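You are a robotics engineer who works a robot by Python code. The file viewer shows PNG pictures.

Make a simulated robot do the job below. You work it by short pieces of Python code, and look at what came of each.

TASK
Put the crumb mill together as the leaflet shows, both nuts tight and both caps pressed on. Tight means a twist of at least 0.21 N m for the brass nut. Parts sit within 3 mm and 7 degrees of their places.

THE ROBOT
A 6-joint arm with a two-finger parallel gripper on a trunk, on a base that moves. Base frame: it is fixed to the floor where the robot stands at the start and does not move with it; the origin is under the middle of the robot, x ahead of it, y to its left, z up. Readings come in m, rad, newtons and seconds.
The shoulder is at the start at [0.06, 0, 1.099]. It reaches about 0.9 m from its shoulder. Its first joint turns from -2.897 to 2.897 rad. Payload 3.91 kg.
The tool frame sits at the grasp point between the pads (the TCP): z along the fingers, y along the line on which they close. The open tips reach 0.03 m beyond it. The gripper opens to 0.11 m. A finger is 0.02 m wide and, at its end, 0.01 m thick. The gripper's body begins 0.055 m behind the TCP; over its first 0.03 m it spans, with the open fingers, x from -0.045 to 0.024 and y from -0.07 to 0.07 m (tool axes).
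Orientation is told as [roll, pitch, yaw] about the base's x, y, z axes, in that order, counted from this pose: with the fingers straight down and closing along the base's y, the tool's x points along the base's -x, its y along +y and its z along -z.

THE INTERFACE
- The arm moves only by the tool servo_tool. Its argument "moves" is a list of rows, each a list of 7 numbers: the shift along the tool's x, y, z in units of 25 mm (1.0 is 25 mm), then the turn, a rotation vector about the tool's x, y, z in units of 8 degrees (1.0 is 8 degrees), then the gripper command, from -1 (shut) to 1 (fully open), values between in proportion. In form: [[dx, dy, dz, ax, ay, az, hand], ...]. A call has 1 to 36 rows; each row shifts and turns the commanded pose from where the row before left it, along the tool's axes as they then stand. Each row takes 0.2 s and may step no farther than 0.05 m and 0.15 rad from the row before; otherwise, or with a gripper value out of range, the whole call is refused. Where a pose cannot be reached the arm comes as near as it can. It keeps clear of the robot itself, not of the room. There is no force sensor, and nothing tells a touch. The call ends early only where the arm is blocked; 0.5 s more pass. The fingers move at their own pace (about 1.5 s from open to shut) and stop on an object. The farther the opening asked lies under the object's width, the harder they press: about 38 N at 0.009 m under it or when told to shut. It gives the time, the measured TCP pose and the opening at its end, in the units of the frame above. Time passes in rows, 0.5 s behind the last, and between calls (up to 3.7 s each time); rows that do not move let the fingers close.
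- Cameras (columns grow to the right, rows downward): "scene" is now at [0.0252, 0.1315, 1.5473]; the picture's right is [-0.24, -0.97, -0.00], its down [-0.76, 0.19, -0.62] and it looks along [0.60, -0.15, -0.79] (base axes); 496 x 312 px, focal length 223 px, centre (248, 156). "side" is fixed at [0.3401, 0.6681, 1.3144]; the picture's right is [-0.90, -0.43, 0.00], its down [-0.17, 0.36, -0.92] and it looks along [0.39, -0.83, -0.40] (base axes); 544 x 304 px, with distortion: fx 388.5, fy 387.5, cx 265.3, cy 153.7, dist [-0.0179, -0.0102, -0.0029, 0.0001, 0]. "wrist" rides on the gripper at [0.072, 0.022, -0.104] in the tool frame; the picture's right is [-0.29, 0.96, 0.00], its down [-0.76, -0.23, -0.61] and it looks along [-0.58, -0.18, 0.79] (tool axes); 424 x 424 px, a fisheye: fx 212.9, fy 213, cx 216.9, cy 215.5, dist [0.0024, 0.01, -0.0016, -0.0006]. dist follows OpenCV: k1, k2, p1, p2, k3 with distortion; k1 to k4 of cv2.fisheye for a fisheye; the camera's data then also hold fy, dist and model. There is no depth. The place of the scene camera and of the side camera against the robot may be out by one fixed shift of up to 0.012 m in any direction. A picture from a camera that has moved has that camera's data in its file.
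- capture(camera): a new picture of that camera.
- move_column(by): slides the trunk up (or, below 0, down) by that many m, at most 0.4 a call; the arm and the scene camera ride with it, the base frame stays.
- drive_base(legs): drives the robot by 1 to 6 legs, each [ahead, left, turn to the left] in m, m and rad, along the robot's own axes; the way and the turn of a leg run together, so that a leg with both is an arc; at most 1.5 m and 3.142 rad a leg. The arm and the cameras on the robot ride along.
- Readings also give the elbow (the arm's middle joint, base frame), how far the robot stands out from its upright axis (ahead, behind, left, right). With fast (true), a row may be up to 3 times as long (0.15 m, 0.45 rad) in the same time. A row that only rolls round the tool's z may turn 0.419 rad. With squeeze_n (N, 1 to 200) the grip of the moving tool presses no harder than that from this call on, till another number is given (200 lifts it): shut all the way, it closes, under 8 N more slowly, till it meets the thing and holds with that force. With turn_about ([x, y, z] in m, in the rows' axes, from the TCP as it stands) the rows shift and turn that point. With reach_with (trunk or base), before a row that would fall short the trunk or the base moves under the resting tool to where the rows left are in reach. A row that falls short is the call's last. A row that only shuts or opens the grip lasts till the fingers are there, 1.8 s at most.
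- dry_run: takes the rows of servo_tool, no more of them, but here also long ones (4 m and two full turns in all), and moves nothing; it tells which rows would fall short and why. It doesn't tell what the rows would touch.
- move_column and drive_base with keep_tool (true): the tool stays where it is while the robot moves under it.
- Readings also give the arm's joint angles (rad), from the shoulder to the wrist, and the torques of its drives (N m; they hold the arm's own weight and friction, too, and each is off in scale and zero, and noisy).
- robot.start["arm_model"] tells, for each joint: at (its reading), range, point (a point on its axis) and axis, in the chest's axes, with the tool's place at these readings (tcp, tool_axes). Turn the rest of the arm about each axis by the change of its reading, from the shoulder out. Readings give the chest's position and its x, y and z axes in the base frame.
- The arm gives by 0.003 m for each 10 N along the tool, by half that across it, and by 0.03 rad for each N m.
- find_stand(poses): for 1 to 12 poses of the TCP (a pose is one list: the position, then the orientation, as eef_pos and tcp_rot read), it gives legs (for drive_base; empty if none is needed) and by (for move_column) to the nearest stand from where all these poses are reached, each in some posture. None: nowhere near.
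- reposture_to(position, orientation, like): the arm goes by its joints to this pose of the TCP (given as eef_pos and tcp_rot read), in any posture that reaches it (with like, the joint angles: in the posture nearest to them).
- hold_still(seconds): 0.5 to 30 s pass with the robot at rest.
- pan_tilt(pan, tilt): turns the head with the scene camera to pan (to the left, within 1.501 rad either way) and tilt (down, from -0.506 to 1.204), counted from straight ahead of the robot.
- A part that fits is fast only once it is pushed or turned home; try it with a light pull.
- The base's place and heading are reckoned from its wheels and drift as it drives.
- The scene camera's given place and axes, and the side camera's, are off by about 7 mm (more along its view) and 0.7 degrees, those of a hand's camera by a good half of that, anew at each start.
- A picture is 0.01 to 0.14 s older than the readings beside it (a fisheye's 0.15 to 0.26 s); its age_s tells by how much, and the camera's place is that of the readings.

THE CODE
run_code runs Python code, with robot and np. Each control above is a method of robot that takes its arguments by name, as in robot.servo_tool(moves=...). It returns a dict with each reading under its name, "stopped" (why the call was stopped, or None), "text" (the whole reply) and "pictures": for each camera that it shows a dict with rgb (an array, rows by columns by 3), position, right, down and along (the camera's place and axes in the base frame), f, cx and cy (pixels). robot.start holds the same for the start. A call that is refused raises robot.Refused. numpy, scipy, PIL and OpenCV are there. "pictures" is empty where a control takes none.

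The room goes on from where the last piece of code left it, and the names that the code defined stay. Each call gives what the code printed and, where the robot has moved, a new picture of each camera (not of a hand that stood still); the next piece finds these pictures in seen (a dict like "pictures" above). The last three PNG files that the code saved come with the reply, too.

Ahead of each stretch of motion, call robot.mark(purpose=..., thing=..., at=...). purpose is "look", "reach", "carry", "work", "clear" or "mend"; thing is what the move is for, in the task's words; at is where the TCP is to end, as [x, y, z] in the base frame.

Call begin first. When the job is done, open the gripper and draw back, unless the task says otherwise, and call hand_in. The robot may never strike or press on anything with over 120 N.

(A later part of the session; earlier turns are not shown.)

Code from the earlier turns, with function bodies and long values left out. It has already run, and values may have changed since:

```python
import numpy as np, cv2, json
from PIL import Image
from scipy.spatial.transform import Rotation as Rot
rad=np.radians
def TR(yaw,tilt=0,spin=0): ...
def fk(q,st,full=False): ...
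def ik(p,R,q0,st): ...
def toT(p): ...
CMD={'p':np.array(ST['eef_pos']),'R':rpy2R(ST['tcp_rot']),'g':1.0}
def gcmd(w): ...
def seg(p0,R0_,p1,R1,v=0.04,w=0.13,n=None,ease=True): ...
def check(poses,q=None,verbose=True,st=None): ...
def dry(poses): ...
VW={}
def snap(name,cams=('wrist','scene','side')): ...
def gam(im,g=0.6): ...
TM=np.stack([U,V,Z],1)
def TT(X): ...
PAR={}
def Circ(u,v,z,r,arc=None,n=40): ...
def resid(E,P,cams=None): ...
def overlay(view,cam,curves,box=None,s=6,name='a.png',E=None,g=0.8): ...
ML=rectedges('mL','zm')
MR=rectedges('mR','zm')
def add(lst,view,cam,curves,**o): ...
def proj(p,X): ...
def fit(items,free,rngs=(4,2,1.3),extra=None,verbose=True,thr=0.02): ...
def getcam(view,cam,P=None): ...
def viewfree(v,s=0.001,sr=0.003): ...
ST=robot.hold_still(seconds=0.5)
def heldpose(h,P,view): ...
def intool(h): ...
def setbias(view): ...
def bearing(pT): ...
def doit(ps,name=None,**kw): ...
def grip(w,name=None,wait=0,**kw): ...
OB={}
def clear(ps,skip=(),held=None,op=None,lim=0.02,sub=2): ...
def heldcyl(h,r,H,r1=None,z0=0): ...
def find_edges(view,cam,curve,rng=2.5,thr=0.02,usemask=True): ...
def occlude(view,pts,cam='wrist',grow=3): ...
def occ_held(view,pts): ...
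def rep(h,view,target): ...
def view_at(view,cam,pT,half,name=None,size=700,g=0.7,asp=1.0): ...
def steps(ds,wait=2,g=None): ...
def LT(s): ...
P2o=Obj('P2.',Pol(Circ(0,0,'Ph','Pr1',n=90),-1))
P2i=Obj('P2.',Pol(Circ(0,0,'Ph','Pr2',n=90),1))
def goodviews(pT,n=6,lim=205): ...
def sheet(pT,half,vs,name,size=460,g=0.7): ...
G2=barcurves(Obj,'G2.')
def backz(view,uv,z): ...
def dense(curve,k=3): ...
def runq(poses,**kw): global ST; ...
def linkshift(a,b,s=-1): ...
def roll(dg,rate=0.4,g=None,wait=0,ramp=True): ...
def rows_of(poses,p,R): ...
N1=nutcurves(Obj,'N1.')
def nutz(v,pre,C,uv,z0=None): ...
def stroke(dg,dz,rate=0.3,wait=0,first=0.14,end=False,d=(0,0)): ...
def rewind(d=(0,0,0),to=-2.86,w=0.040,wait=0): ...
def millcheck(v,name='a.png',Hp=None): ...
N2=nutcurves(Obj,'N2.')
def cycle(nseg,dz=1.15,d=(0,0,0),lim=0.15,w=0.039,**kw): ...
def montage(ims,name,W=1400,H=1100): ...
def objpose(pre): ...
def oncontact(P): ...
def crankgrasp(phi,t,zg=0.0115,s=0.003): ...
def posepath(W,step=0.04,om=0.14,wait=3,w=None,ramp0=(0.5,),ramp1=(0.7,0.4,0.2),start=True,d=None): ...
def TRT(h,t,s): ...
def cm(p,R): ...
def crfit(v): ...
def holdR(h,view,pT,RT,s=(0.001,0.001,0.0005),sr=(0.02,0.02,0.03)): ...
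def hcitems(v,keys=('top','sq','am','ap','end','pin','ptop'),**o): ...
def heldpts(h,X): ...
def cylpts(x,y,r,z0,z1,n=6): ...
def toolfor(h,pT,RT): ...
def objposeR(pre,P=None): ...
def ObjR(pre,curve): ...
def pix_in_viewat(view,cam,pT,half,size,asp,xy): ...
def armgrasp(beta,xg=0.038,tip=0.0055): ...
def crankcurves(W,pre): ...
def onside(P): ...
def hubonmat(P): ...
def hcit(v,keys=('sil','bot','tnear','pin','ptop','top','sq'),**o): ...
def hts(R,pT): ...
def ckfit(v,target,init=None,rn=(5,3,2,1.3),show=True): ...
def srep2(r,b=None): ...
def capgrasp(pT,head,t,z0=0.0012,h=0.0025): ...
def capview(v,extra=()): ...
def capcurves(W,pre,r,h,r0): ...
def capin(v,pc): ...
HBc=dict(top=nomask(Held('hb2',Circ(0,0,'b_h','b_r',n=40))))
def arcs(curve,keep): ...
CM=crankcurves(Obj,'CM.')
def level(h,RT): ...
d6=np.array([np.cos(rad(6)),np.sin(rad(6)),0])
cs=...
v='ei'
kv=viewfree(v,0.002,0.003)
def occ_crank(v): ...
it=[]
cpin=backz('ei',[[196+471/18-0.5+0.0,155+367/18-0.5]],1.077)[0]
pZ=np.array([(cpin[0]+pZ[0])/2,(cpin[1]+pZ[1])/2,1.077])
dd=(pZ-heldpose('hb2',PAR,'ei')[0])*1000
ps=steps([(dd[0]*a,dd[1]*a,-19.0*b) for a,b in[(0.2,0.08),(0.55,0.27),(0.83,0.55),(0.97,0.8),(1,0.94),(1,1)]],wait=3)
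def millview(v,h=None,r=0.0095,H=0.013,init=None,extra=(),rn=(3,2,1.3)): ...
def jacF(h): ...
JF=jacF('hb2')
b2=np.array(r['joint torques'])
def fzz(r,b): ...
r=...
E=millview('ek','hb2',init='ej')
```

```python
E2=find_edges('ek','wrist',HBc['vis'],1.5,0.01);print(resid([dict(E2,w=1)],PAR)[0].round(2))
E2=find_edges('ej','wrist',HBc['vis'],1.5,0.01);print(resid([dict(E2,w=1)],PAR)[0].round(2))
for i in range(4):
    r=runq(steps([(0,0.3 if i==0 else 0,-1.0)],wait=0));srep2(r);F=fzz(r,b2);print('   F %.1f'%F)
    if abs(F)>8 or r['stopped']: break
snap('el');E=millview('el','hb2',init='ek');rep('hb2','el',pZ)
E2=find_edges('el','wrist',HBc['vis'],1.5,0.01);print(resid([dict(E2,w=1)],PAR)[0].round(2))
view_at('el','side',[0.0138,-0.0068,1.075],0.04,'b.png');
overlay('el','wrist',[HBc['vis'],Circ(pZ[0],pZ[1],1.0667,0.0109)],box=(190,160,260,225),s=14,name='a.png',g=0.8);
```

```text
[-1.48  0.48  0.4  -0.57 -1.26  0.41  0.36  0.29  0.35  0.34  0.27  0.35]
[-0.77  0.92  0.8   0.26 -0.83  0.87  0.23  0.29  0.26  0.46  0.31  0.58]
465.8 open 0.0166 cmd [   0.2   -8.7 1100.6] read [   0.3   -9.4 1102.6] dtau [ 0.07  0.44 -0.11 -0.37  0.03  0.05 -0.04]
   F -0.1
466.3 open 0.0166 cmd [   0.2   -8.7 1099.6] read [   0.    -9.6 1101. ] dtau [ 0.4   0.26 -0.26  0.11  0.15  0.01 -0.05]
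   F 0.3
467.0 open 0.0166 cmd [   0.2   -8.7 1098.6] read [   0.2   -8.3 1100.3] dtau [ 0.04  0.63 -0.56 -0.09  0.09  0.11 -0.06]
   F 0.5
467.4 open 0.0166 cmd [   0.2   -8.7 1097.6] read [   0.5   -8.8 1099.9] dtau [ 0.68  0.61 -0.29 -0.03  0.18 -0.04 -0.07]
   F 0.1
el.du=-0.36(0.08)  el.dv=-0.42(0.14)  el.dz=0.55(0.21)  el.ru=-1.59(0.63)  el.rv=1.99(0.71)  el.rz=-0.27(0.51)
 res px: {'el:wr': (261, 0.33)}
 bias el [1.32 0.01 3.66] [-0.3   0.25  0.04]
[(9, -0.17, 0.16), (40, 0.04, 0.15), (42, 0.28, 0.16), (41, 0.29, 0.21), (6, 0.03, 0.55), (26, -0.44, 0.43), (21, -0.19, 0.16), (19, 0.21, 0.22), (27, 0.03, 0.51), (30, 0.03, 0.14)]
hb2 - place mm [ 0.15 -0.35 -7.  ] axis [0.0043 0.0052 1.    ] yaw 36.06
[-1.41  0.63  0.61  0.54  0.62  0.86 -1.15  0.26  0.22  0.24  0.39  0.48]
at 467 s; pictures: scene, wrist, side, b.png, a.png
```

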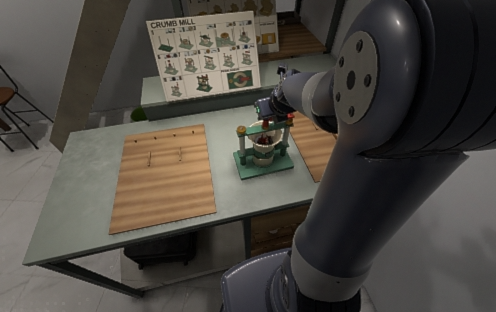

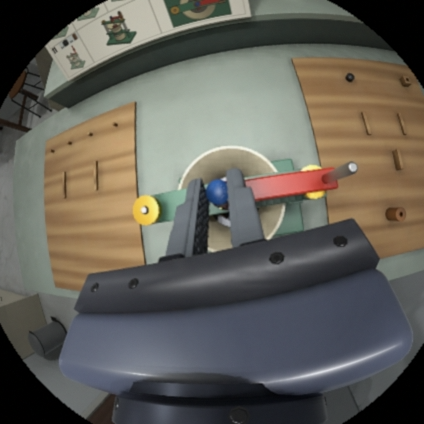

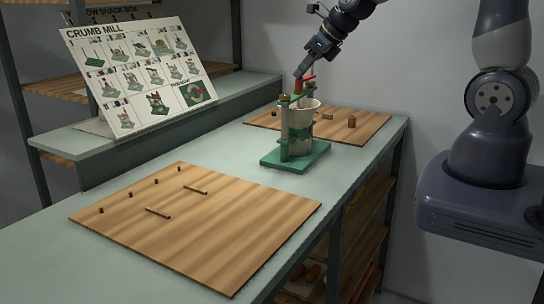

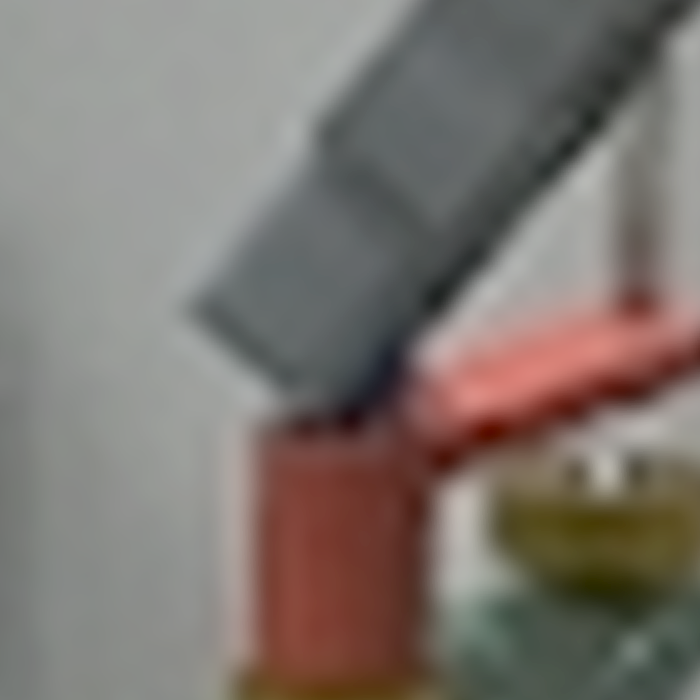

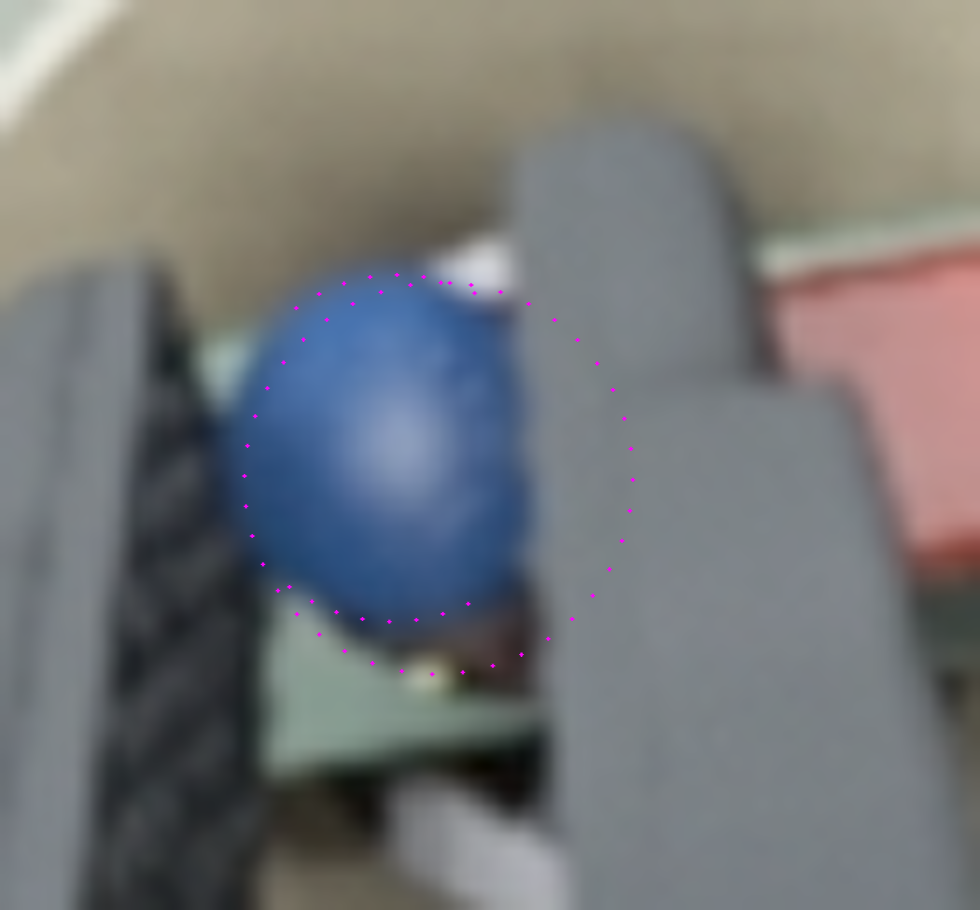

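```python
b2=b2+np.array([0.4,0.55,-0.25,-0.05,0.14,0.03,-0.07])
def F3(r,b):
    t=np.array(r['joint torques'])-b;w=np.array([1/0.4,1/0.4,0,1/0.3,1/0.1,1/0.08,0]);A=JF*w[:,None]
    return -np.linalg.solve(A.T@A+np.eye(3)*0.02,A.T@(t*w))
F=0;PL=[]
for i in range(10):
    k=0.25 if F>3 else 0
    r=runq(steps([(k*d6[0],k*d6[1],-1.0)],wait=0));srep2(r);F=fzz(r,b2);print('   F %.1f'%F,F3(r,b2).round(1));PL.append((toT(CMD['p'])[2],toT(r['eef_pos'])[2],F))
    if abs(F)>18 or r['stopped']: break
snap('em');E=millview('em','hb2',init='el');rep('hb2','em',pZ)
E2=find_edges('em','wrist',HBc['vis'],1.5,0.01);print(resid([dict(E2,w=1)],PAR)[0].round(2))
view_at('em','side',[0.0138,-0.0068,1.075],0.04,'b.png');
overlay('em','wrist',[HBc['vis'],Circ(pZ[0],pZ[1],1.0667,0.0109)],box=(190,160,260,225),s=14,name='a.png',g=0.8);
```

```text
467.8 open 0.0166 cmd [   0.2   -8.7 1096.6] read [   0.9   -8.9 1098.5] dtau [-0.33 -0.1   0.17  0.05  0.04 -0.06 -0.01]
   F -0.2 [-0.5 -0.3  0.1]
468.3 open 0.0166 cmd [   0.2   -8.7 1095.6] read [   0.9   -9.  1095.7] dtau [-0.02 -0.19 -0.01  0.42  0.02 -0.05 -0.04]
   F 0.2 [0.  0.1 0.1]
468.8 open 0.0166 cmd [   0.2   -8.7 1094.6] read [  -0.2   -9.7 1095.9] dtau [ 0.33 -0.56  0.15  0.66 -0.    0.05 -0.02]
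   F 0.6 [ 1.4  0.5 -0.7]
469.2 open 0.0166 cmd [   0.2   -8.7 1093.6] read [   0.7   -8.5 1095.5] dtau [ 0.36  0.45  0.12  1.37 -0.06  0.15 -0.04]
   F 2.2 [0.7 0.7 1.6]
469.6 open 0.0166 cmd [   0.2   -8.7 1092.6] read [   0.5   -8.9 1095.4] dtau [ 0.72  1.61 -0.03  1.26 -0.13  0.34 -0.02]
   F 3.1 [0.3 0.8 3.1]
469.9 open 0.0166 cmd [   0.5   -8.7 1091.6] read [   0.6  -10.2 1096.6] dtau [ 0.77  2.34  0.04  2.67 -0.25  0.39 -0.02]
   F 5.2 [0.  1.5 5.5]
470.2 open 0.0166 cmd [   0.7   -8.7 1090.6] read [   0.9   -9.8 1096.5] dtau [ 0.02  2.81  0.17  3.16 -0.4   0.62 -0.01]
   F 6.6 [0.4 1.  6.6]
470.7 open 0.0166 cmd [   1.    -8.7 1089.6] read [   0.6   -8.9 1094.9] dtau [-0.17  4.24  0.07  4.22 -0.43  0.86 -0.03]
   F 9.1 [-0.5  0.7  9.7]
471.0 open 0.0166 cmd [   1.2   -8.6 1088.6] read [   0.7   -8.8 1094.9] dtau [-0.35  5.94  0.14  4.92 -0.39  0.93 -0.05]
   F 10.9 [-2.8  0.3 13.3]
471.7 open 0.0166 cmd [   1.5   -8.6 1087.6] read [   1.8  -10.1 1094.8] dtau [-0.17  5.64 -0.08  5.56 -0.61  0.93 -0.02]
   F 11.5 [-1.6  1.5 13.2]
em.du=0.70(0.07)  em.dv=-0.23(0.14)  em.dz=1.41(0.21)  em.ru=-2.29(0.63)  em.rv=1.91(0.71)  em.rz=1.24(0.52)
 res px: {'em:wr': (270, 0.3)}
 bias em [ 1.22 -0.74  9.37] [-0.1  -0.27  0.04]
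[(8, -0.1, 0.26), (40, 0.05, 0.23), (41, 0.12, 0.24), (40, 0.21, 0.25), (28, -0.15, 0.55), (14, -0.47, 0.37), (22, -0.23, 0.14), (20, 0.11, 0.33), (27, 0.06, 0.3), (30, -0.1, 0.15)]
hb2 - place mm [  1.57  -0.87 -11.18] axis [-0.0047  0.0018  1.    ] yaw 36.06
[ 0.75  0.4   0.34 -0.48  0.25  0.85  0.21  0.31  0.21  0.23  0.28  0.39]
at 472 s; pictures: scene, wrist, side, b.png, a.png
```

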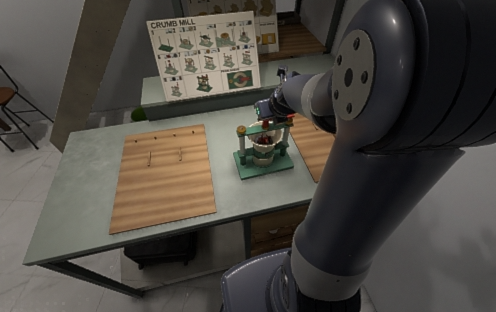

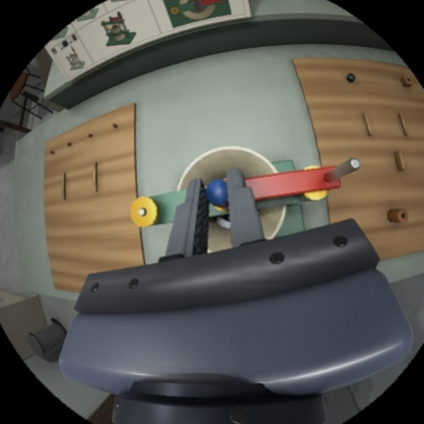

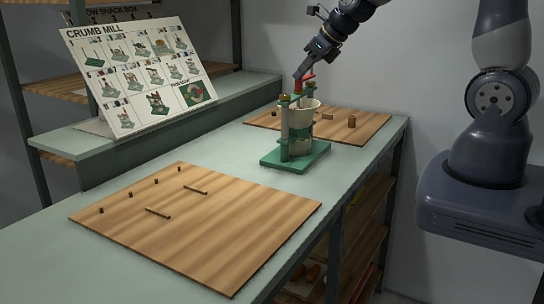

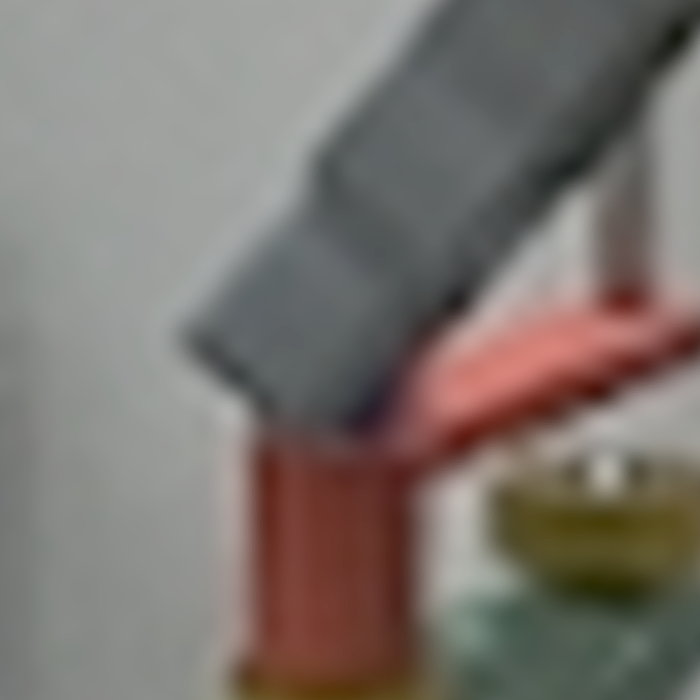

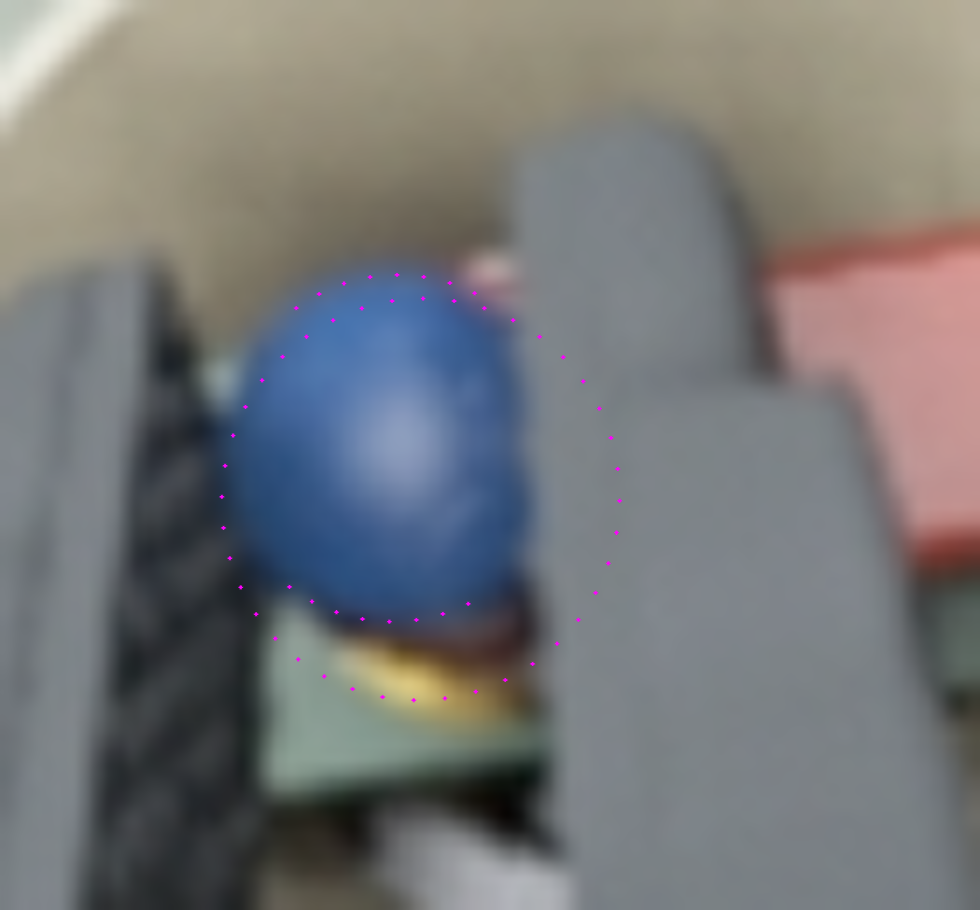

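```python
for i in range(5):
    k=-0.1
    r=runq(steps([(k*d6[0],k*d6[1],-1.3)],wait=0));srep2(r);F=fzz(r,b2);print('   F %.1f'%F,F3(r,b2).round(1));PL.append((toT(CMD['p'])[2],toT(r['eef_pos'])[2],F))
    if abs(F)>22 or r['stopped']: break
snap('en');E=millview('en','hb2',init='em');rep('hb2','en',pZ)
E2=find_edges('en','wrist',HBc['vis'],1.5,0.01);print(resid([dict(E2,w=1)],PAR)[0].round(2))
view_at('en','side',[0.0138,-0.0068,1.075],0.04,'b.png');
overlay('en','wrist',[HBc['vis'],Circ(pZ[0],pZ[1],1.0667,0.0109)],box=(190,160,260,225),s=14,name='a.png',g=0.8);
```

```text
472.1 open 0.0166 cmd [   1.4   -8.6 1086.3] read [   1.9   -9.8 1094.8] dtau [-0.39  7.74  0.14  6.48 -0.57  1.21 -0.07]
   F 14.3 [-3.4  0.7 17.4]
472.8 open 0.0166 cmd [   1.3   -8.6 1085. ] read [   1.5  -10.3 1094.8] dtau [-0.21  7.84  0.04  7.48 -0.84  1.38 -0.01]
   F 15.9 [-1.8  1.8 18. ]
473.1 open 0.0166 cmd [   1.2   -8.6 1083.7] read [   1.7  -10.1 1094.7] dtau [ 0.04  9.89  0.01  8.49 -0.73  1.66 -0.07]
   F 18.8 [-3.4  1.2 22. ]
473.4 open 0.0166 cmd [   1.1   -8.7 1082.4] read [   1.7  -10.  1094.7] dtau [ 0.2  10.72 -0.05  9.32 -0.82  1.86 -0.06]
   F 20.7 [-3.2  1.5 23.8]
474.0 open 0.0166 cmd [   1.    -8.7 1081.1] read [   1.4   -9.  1094.7] dtau [ 0.49 12.39  0.05 10.51 -1.04  2.38  0.  ]
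   F 24.2 [-2.2  1.8 26.8]
en.du=0.38(0.07)  en.dv=-0.30(0.15)  en.dz=0.70(0.22)  en.ru=-2.14(0.63)  en.rv=0.53(0.72)  en.rz=1.11(0.52)
 res px: {'en:wr': (270, 0.32)}
 bias en [ 0.66 -0.18 15.32] [-0.17 -1.09 -0.07]
[(9, -0.23, 0.11), (40, 0.1, 0.22), (42, 0.23, 0.18), (39, 0.3, 0.2), (28, 0.2, 0.64), (14, -0.39, 0.34), (22, -0.15, 0.34), (20, 0.09, 0.27), (26, 0.08, 0.46), (30, -0.0, 0.14)]
hb2 - place mm [  0.96  -0.42 -11.54] axis [-0.019   0.003   0.9998] yaw 35.96
[ 0.74  0.4   0.51  0.86 -0.23  0.52  0.28  0.29  0.23  0.22  0.23  0.04]
at 474 s; pictures: scene, wrist, side, b.png, a.png
```

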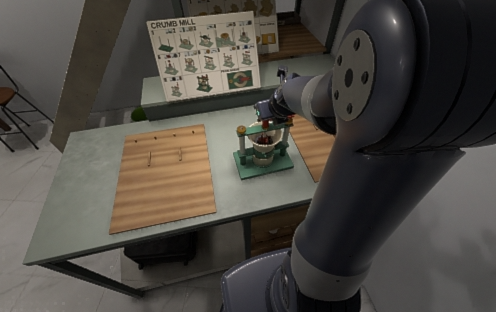

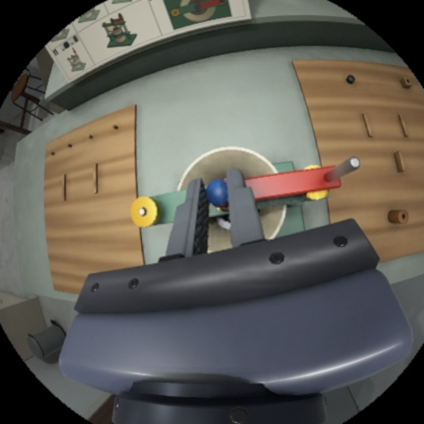

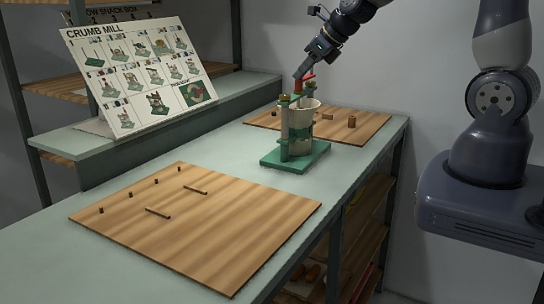

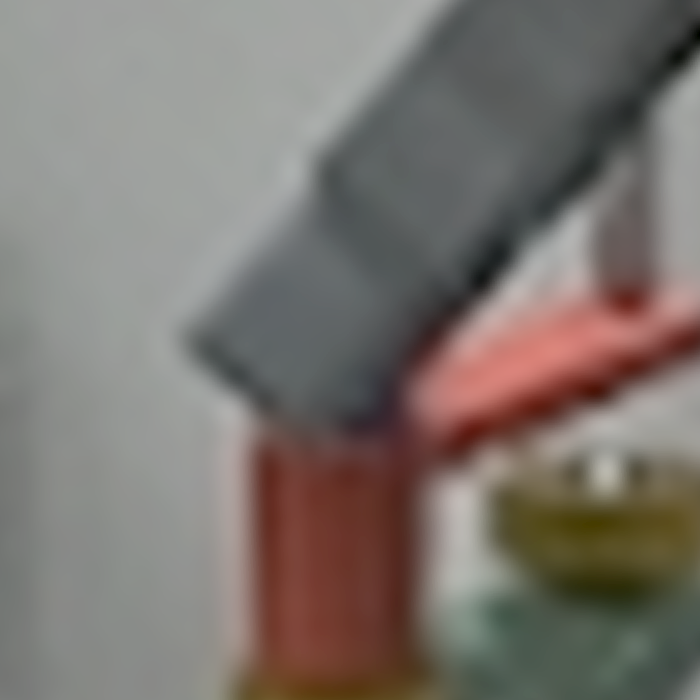

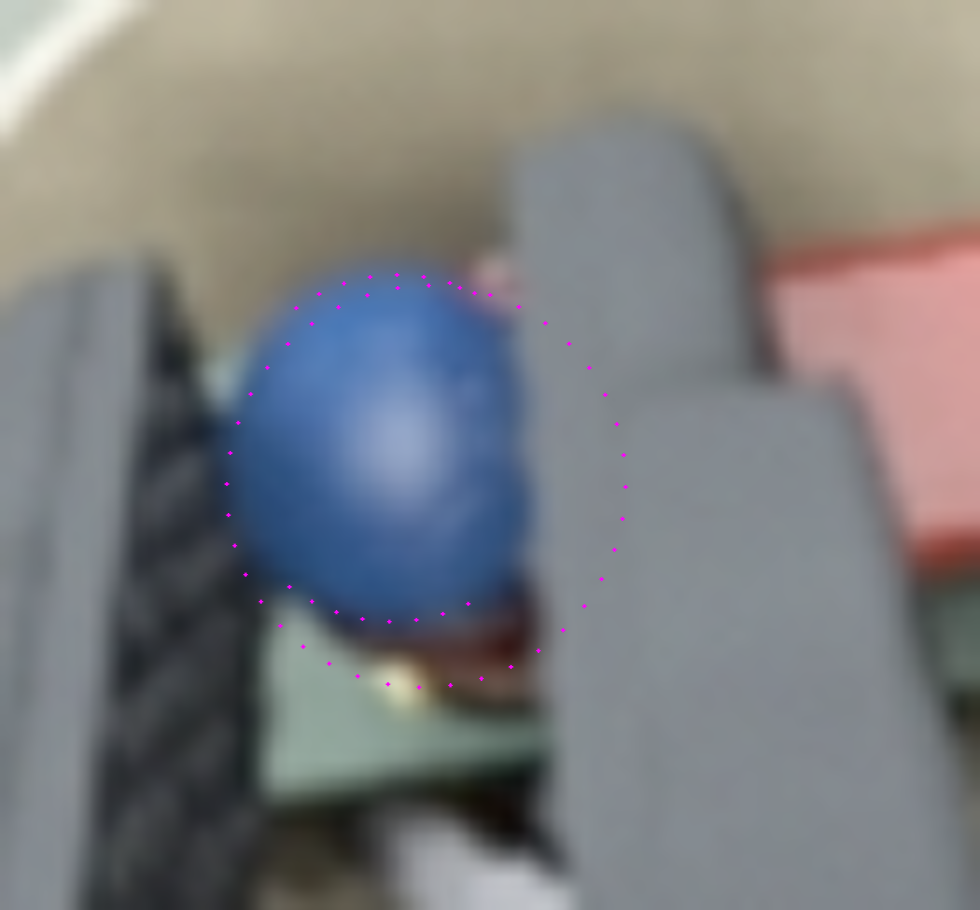

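```python
robot.mark(purpose='work',thing='blue cap',at=[float(x) for x in CMD['p']+[0,0,0.0175]])
r=runq(steps([(-0.2,0,4),(-0.5,0,9),(-0.7,0,13),(-0.8,0,15.5),(-0.8,0,17.3)],wait=3));srep2(r);print(fzz(r,b2),F3(r,b2))
snap('eo');E=millview('eo','hb2',init='em');rep('hb2','eo',pZ)
montage([view_at(v,'side',[0.0138,-0.03,1.075],0.05) for v in('ei','el','en','eo')],'b.png')
montage([overlay(v,'wrist',[CM[k] for k in('ap','am','end','ptop','pin2')],box=(200,140,370,230),s=6,name=None) for v in('el','em','en','eo')],'a.png',H=760)
```

```text
475.7 open 0.0166 cmd [   0.2   -8.7 1098.4] read [   1.    -8.6 1099.6] dtau [ 0.05 -1.86  0.08 -1.02  0.08 -0.32 -0.04]
-2.9054115444961903 [ 0.8822  0.2201 -3.6803]
eo.du=0.62(0.08)  eo.dv=-0.33(0.15)  eo.dz=0.42(0.22)  eo.ru=-1.19(0.64)  eo.rv=-0.00(0.73)  eo.rz=-0.37(0.53)
 res px: {'eo:wr': (288, 0.33)}
 bias eo [ 2.32 -0.24  2.64] [-0.22  0.26  0.06]
[(10, -0.12, 0.49), (40, 0.06, 0.18), (42, 0.18, 0.15), (41, 0.28, 0.21), (25, 0.22, 0.61), (30, -0.37, 0.25), (23, -0.1, 0.22), (20, 0.17, 0.3), (27, 0.02, 0.43), (30, 0.05, 0.17)]
hb2 - place mm [ 1.08 -0.47 -7.23] axis [0.0045 0.0038 1.    ] yaw 36.08
at 476 s; pictures: scene, wrist, side, b.png, a.png
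```

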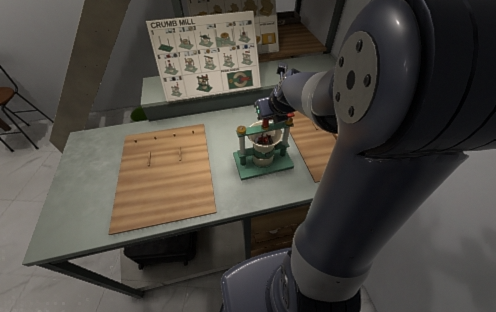

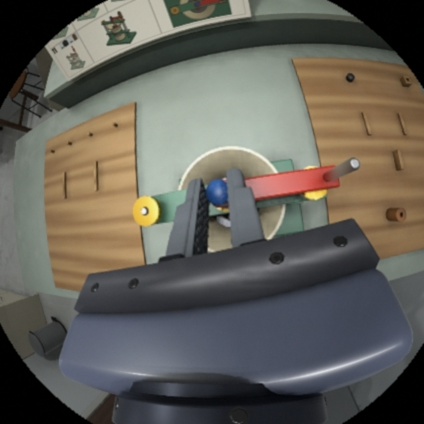

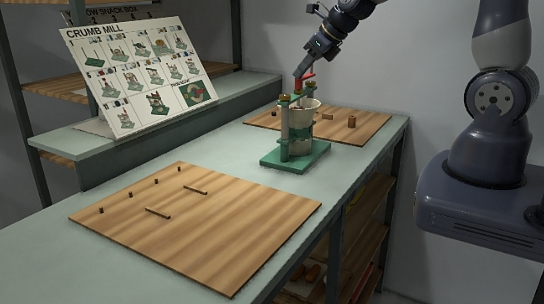

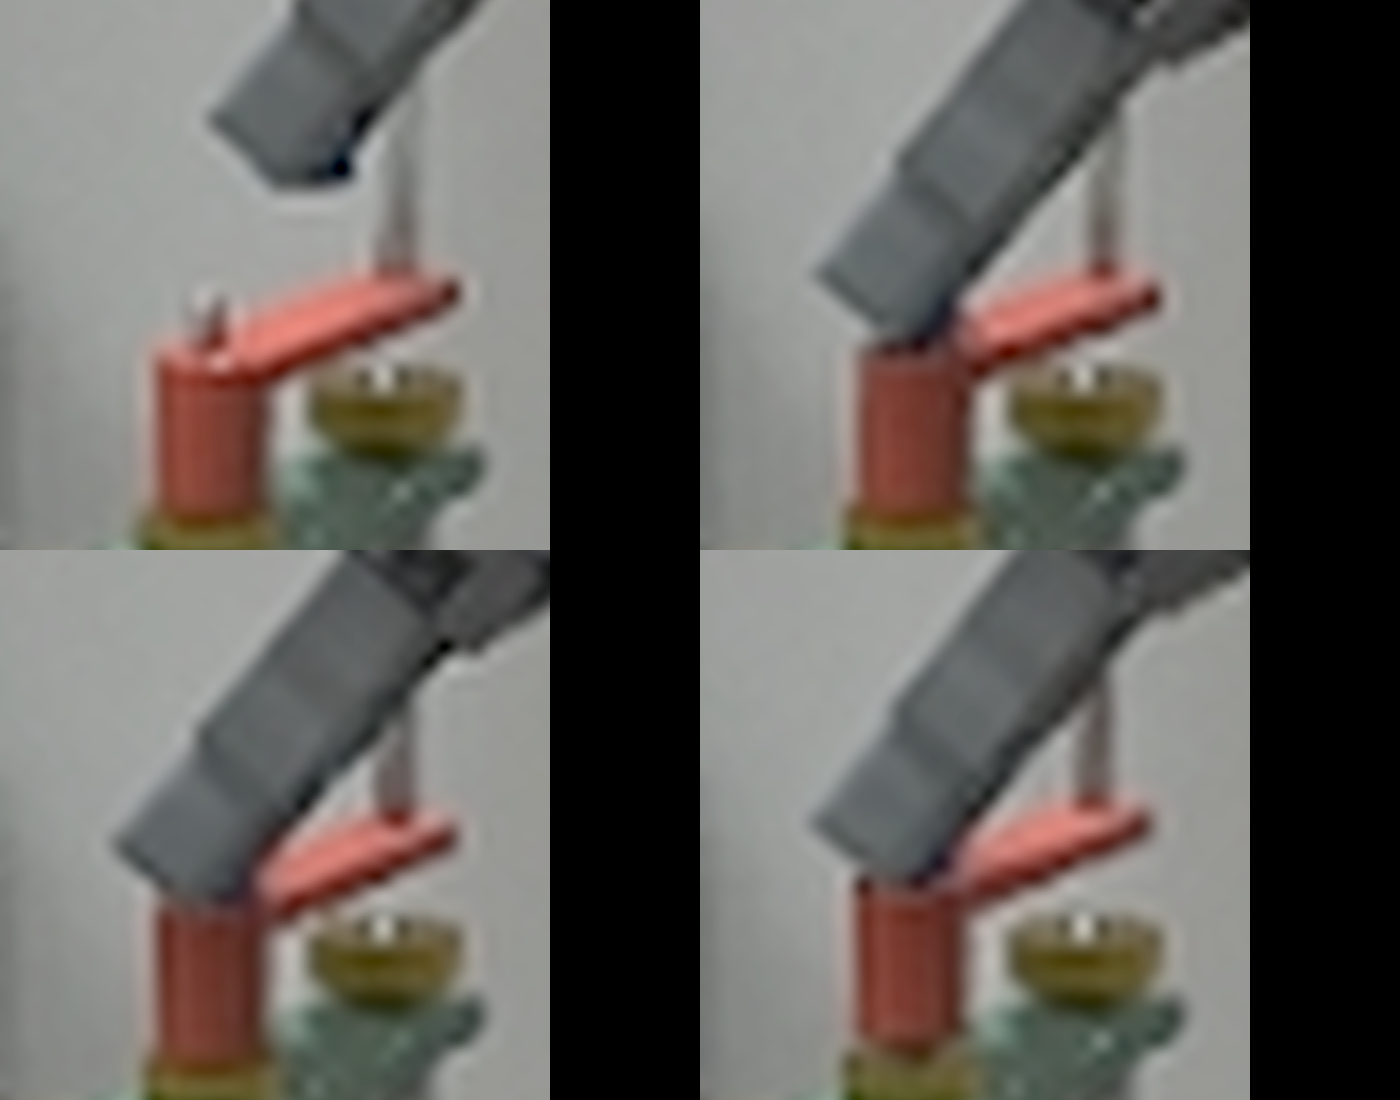

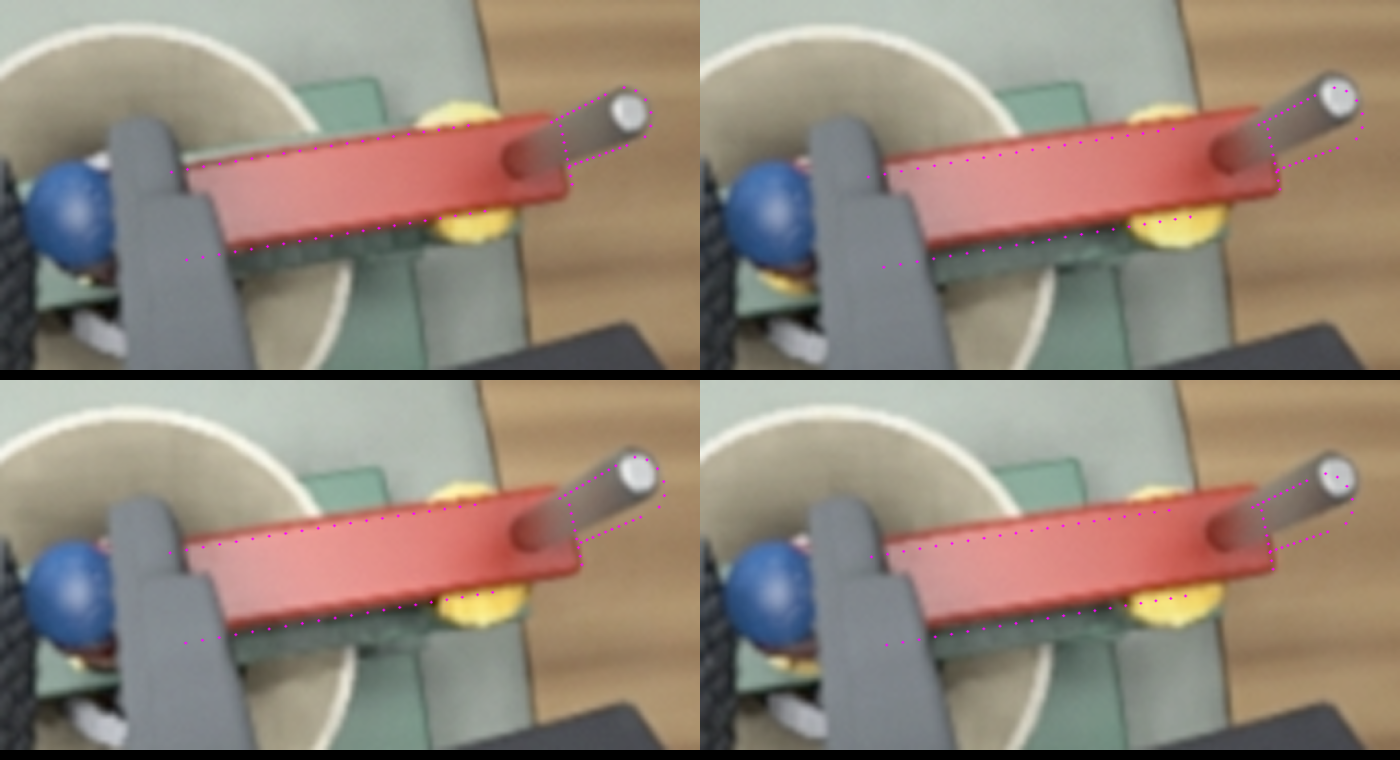

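```python
pK=np.array([PAR['K.u'],PAR['K.v'],PAR['K.z']])
gv=goodviews(pK+[0,0,0.02],9);print(gv)
sheet(pK+[0,0,0.02],0.035,[v for d,v in gv[:6]],'a.png')
# leaflet: which views see it best
c=getcam('eo','scene');
best=[]
for v in VW:
    if 'wrist' in VW[v] and v not in('_','_s'):
        try:
            c=getcam(v,'wrist');best.append((round(float(np.linalg.norm(c['T']-[0.42,0.05,1.02])),3),v,proj(c,TT(np.array([[0.42,0.05,1.02]])))[0].round()))
        except Exception as e: pass
print(sorted(best,key=lambda t:t[0])[:14])
print(PAR['Kh'],PAR['Kr'],PAR['Ki'])
```

```text
[(0.134, 'di'), (0.135, 'dj'), (0.139, 'cn'), (0.139, 'co'), (0.162, 'dh'), (0.163, 'cm'), (0.169, 'bt'), (0.2, 'bs'), (0.21, 'cd')]
[(0.207, 'b', array([225.,  78.])), (0.282, 'c', array([ 59., 167.])), (0.365, 'do', array([ 234., -165.])), (0.366, 'dn', array([ 232., -164.])), (0.374, 'dm', array([  37., -108.])), (0.381, 'dg', array([ 117., -154.])), (0.382, 'de', array([ 313., -154.])), (0.382, 'dl', array([  44., -105.])), (0.387, 'bi', array([111., 291.])), (0.393, 'cy', array([ 11., -89.])), (0.393, 'df', array([-14., -69.])), (0.395, 'dc', array([ -0., -76.])), (0.396, 'da', array([ -8., -72.])), (0.396, 'dd', array([ -6., -71.]))]
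0.03842589968646703 0.012848839413137378 0.004710325721348496
at 476 s; pictures: a.png
```

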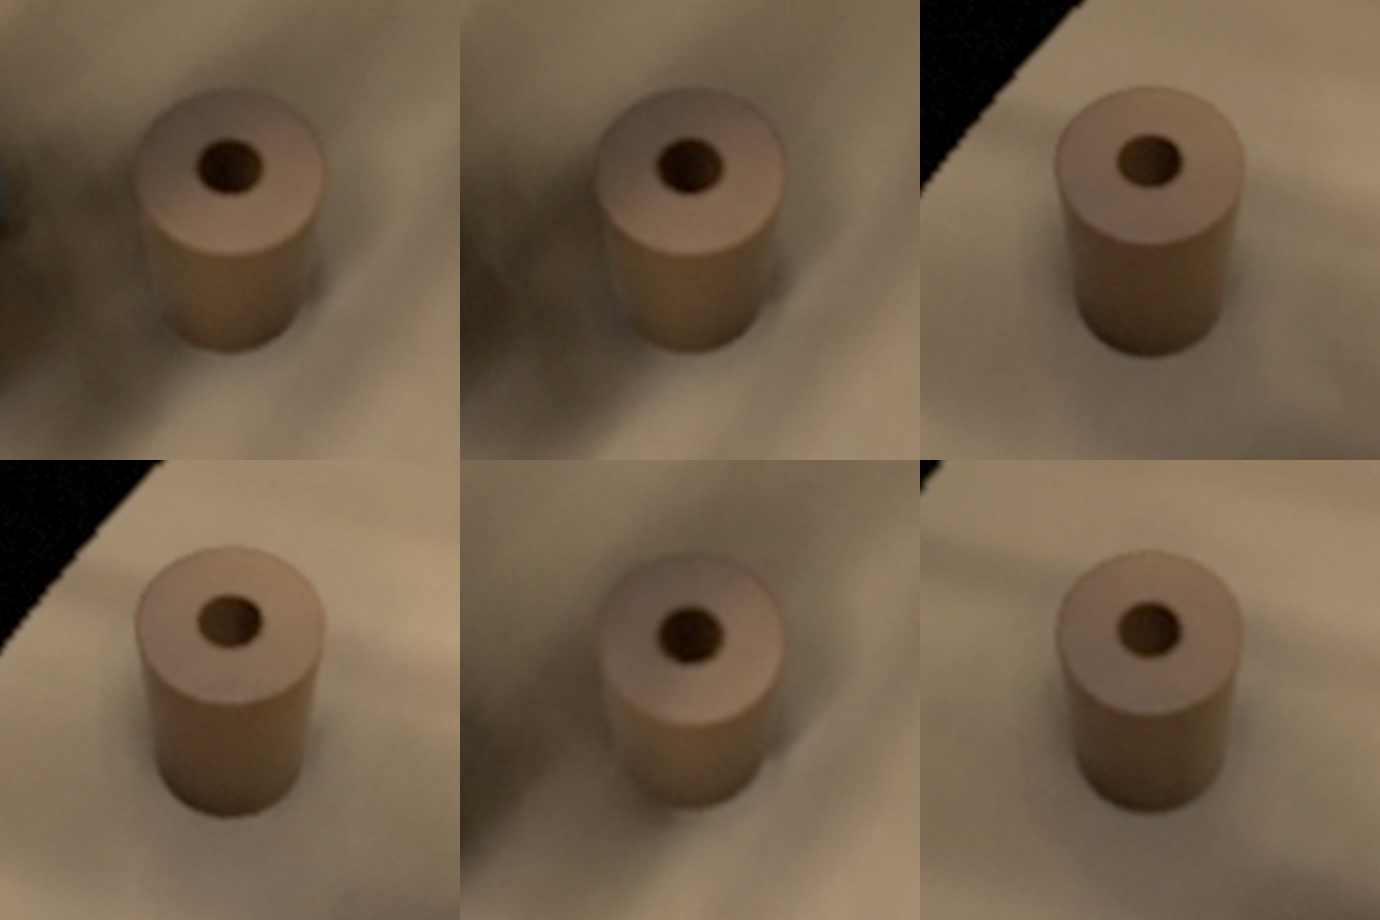

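```python
im=gam(VW['b']['wrist']['rgb'],0.9)
Image.fromarray(cv2.resize(im[:260],None,fx=3.2,fy=3.2,interpolation=cv2.INTER_CUBIC)).save('a.png')
print(hts(TM.T@CMD['R'],toT(CMD['p'])),bearing(toT(CMD['p'])),bearing(pK),ST['joint angles'])
q0=np.array(ST['joint angles'])
pCp=np.array([0.0165,-0.092,1.115])
def tik(pT,RT,q=None):
    q=q0 if q is None else q
    p0,R0_=fk(q,ST)[:2]
    for p,R in seg(p0,R0_,TT(pT),TM@RT,n=14,ease=False): q,e=ik(p,R,q,ST)
    return q,e
for t in(20,30,38,45):
  for dh in(8,12,20):
    out=[]
    for P_ in(pK+[0,0,0.03],pCp+[0,0,0.035],pCp+[0,0,-0.02]):
        R=TR(bearing(P_)+dh,t,180);q,e=tik(P_-R@[0,0,0.012],R);out.append(q[3:].round(2))
    print(t,dh,*out)
```

```text
[np.float64(12.361157849915077), np.float64(38.38329967370323), np.float64(-179.92010783493356)] -6.473732763172245 -40.17717036633553 [0.19, 0.251, 0.0, 1.857, 0.454, 0.426, 2.485]
20 8 [1.53 0.15 0.39 2.85] [1.44 0.07 1.02 2.95] [1.54 0.07 0.86 2.94]
20 12 [1.52 0.22 0.4  2.71] [1.44 0.1  1.02 2.86] [1.54 0.11 0.87 2.84]
20 20 [1.51 0.33 0.43 2.46] [1.43 0.16 1.05 2.67] [1.53 0.18 0.89 2.64]
30 8 [1.65 0.7  0.14 2.29] [1.58 0.13 0.78 2.9 ] [1.68 0.16 0.62 2.86]
30 12 [1.64 0.85 0.17 2.07] [1.58 0.19 0.79 2.78] [1.68 0.23 0.63 2.72]
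30 20 [1.62 0.95 0.26 1.82] [1.56 0.29 0.84 2.55] [1.66 0.35 0.68 2.48]
38 8 [1.73 2.4  0.17 0.59] [1.69 0.22 0.59 2.81] [1.78 0.29 0.42 2.72]
38 12 [1.72 2.14 0.2  0.77] [1.69 0.31 0.61 2.66] [1.78 0.41 0.45 2.54]
38 20 [1.7  1.78 0.28 0.98] [1.66 0.46 0.68 2.39] [1.76 0.59 0.53 2.24]
45 8 [1.79 2.74 0.36 0.24] [1.78 0.36 0.42 2.66] [1.87 0.6  0.26 2.42]
45 12 [1.78 2.54 0.37 0.36] [1.77 0.5  0.46 2.47] [1.86 0.76 0.31 2.19]
45 20 [1.75 2.2  0.42 0.55] [1.75 0.69 0.56 2.16] [1.84 0.92 0.44 1.9 ]
at 476 s; pictures: a.png
```

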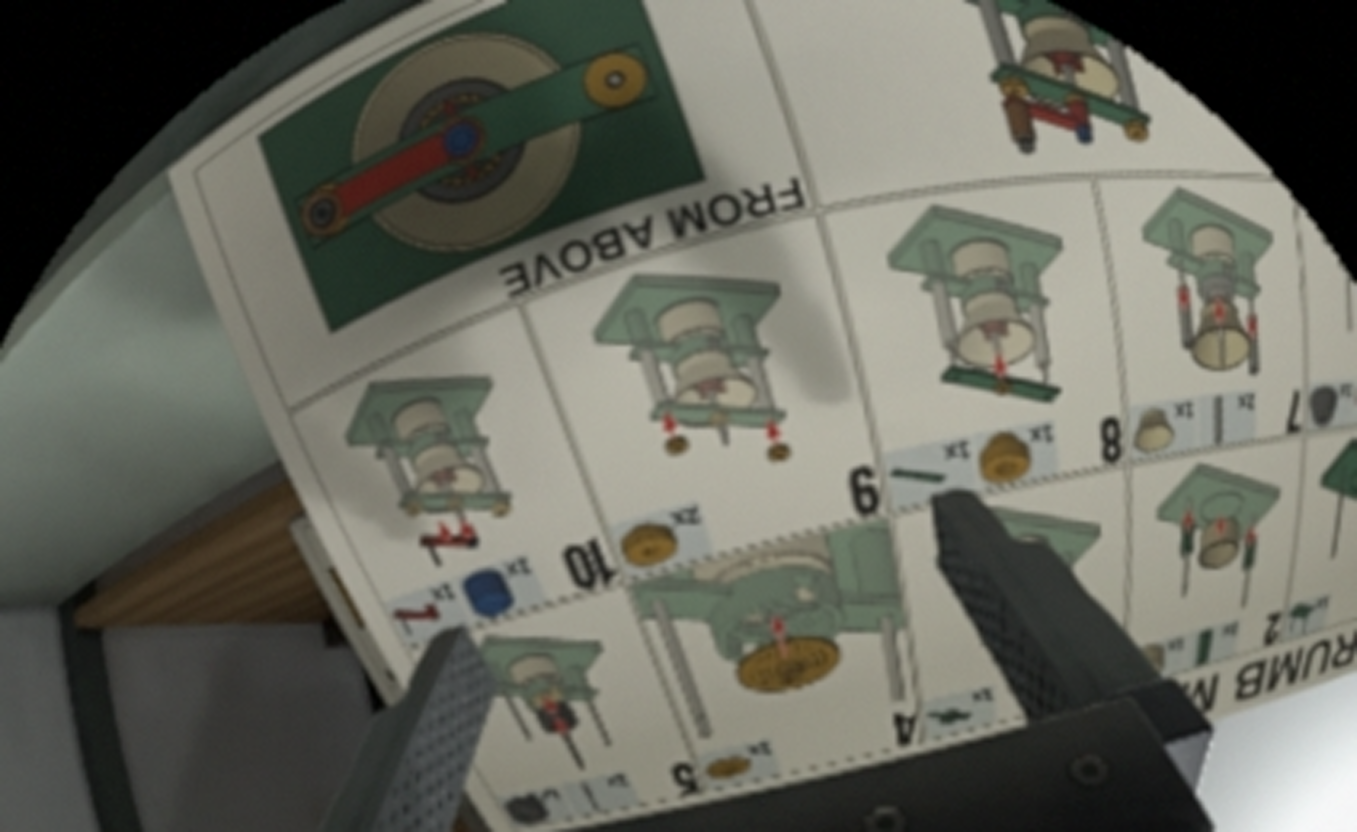

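```python
OB['bcap']=('c',0.0145,-0.0072,0.009,1.0667,1.082);OB['cpin']=('c',0.018,-0.092,0.005,1.06,1.1165)
tK=23;hK=bearing(pK)+14
RK=TR(hK,tK,180);pG=pK+[0,0,0.026]-RK@[0,0,0.016];print(pG,hK)
BK=np.array([0.001,-0.0003,0.0022]);BR=Rot.from_rotvec(rad(np.array([-0.2,0.2,0.05]))).as_matrix()
save=dict(CMD)
p0=toT(CMD['p'])+[0,0,-0.0040];R00=TM.T@CMD['R']
CMD.update(p=TT(p0),g=gcmd(0.032))
def PW(p,dh,t): p=np.array(p,float);return (p,TR(bearing(p)+dh,t,180))
a=RK[:,2]
W=[(p0+[-0.004,0,0.012],R00),PW([-0.022,-0.018,1.132],12.5,37.5),PW([-0.05,-0.08,1.135],13,35),PW([-0.068,-0.17,1.085],13.5,30),PW([-0.072,-0.255,0.995],14,25),(pG-BK-a*0.055+[0,0,0.004],BR.T@RK),(pG-BK-a*0.025,BR.T@RK),(pG-BK,BR.T@RK)]
psK=posepath(W,step=[0.012,0.02,0.035,0.045,0.045,0.045,0.03,0.02,0.015],w=[0.032,0.032,0.032,0.046,0.046,0.046,0.046,0.046,0.046],wait=3)
qs=check(psK);print(qs[:,4:].round(2).T);clear(psK,lim=0.03)
CMD.update(save)
dry(steps([(0,0,-4)],wait=0)+psK)
```

```text
[-0.0476 -0.3018  0.8891] -26.17717036633553
rows 19 worst ik err 0.0000 q end [0.75 0.88 0.   1.57 0.38 0.33 2.51] min [0.19 0.11 0.   1.57 0.29 0.33 2.47] max [0.76 0.88 0.   1.87 0.47 0.61 2.63] max dq 0.11
[[0.47 0.41 0.36 0.33 0.31 0.3  0.29 0.29 0.29 0.29 0.3  0.34 0.36 0.37 0.38 0.38 0.38 0.38 0.38]
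 [0.42 0.48 0.55 0.58 0.61 0.58 0.55 0.51 0.47 0.44 0.42 0.38 0.35 0.34 0.33 0.33 0.33 0.33 0.33]
 [2.47 2.53 2.59 2.61 2.62 2.63 2.62 2.62 2.62 2.6  2.58 2.55 2.53 2.52 2.52 2.51 2.51 2.51 2.51]]
 clear mm: {'fing-carm': (3.9, 0), 'fing-hub': (5.7, 0), 'fing-bcap': (6.6, 0), 'fing-knob': (9.2, 14), 'fing-table': (10.8, 15), 'fing-shaft': (11.0, 0), 'fing-cpin': (28.2, 3)}
every row is in reach
at 476 s; pictures: scene, wrist, side
```

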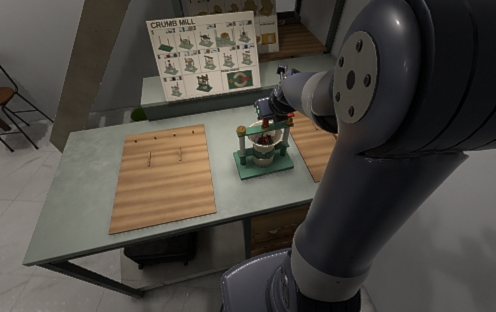

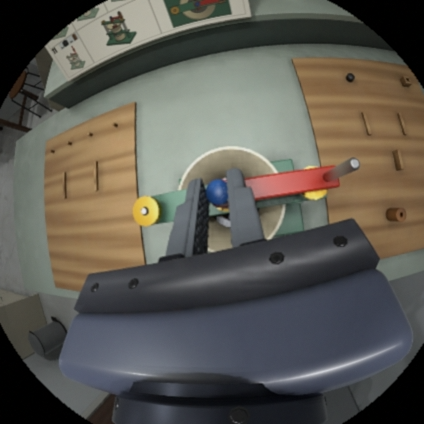

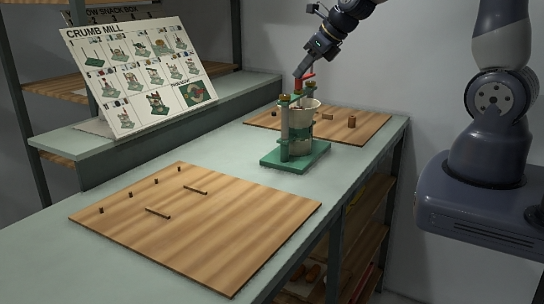

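```python
robot.mark(purpose='clear',thing='blue cap',at=[float(x) for x in CMD['p']-[0,0,0.004]])
r=runq(steps([(-0.2,0,-2.2),(-0.4,0,-3.6),(-0.4,0,-4.0)],wait=1));srep2(r);print(fzz(r,b2))
grip(0.032,'ep',wait=1)
E=millview('ep','hb2',init='eo');rep('hb2','ep',pZ)
montage([view_at(v,'side',[0.0138,-0.03,1.075],0.05) for v in('eo','ep')]+[overlay(v,'wrist',[CM[k] for k in('ap','am','end','ptop','pin2')],box=(180,130,370,250),s=6,name=None) for v in('el','ep')],'a.png')
```

```text
476.6 open 0.0166 cmd [  -0.2   -8.7 1094.4] read [  -0.1   -8.1 1095.2] dtau [ 0.37 -0.82  0.01  0.47 -0.12  0.09 -0.01]
0.4045505111054528
t 477.6 open 0.0317 stopped None q [0.192, 0.255, 0.0, 1.868, 0.473, 0.412, 2.463] tau [1.87, -9.41, 0.33, -6.86, -0.17, -0.72, 0.23]
 err(T) mm [1.  0.2 2.4] rot deg [-0.13 -0.01  0.06] T [ 0.0008 -0.0085  1.0968]
ep.du=0.51(0.07)  ep.dv=0.23(0.16)  ep.dz=0.87(0.23)  ep.ru=-2.28(0.66)  ep.rv=1.38(0.75)  ep.rz=-0.44(0.53)
 res px: {'ep:wr': (242, 0.28)}
 bias ep [ 1.17 -0.72  3.34] [-0.21  0.07  0.1 ]
[(11, -0.11, 0.16), (32, 0.04, 0.16), (32, 0.17, 0.16), (30, 0.21, 0.11), (25, -0.01, 0.59), (16, -0.27, 0.6), (20, -0.18, 0.48), (20, 0.18, 0.3), (26, 0.07, 0.48), (30, 0.01, 0.14)]
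hb2 - place mm [ -0.36  -0.95 -10.48] axis [0.0012 0.0037 1.    ] yaw 36.12
at 478 s; pictures: scene, wrist, side, a.png
```

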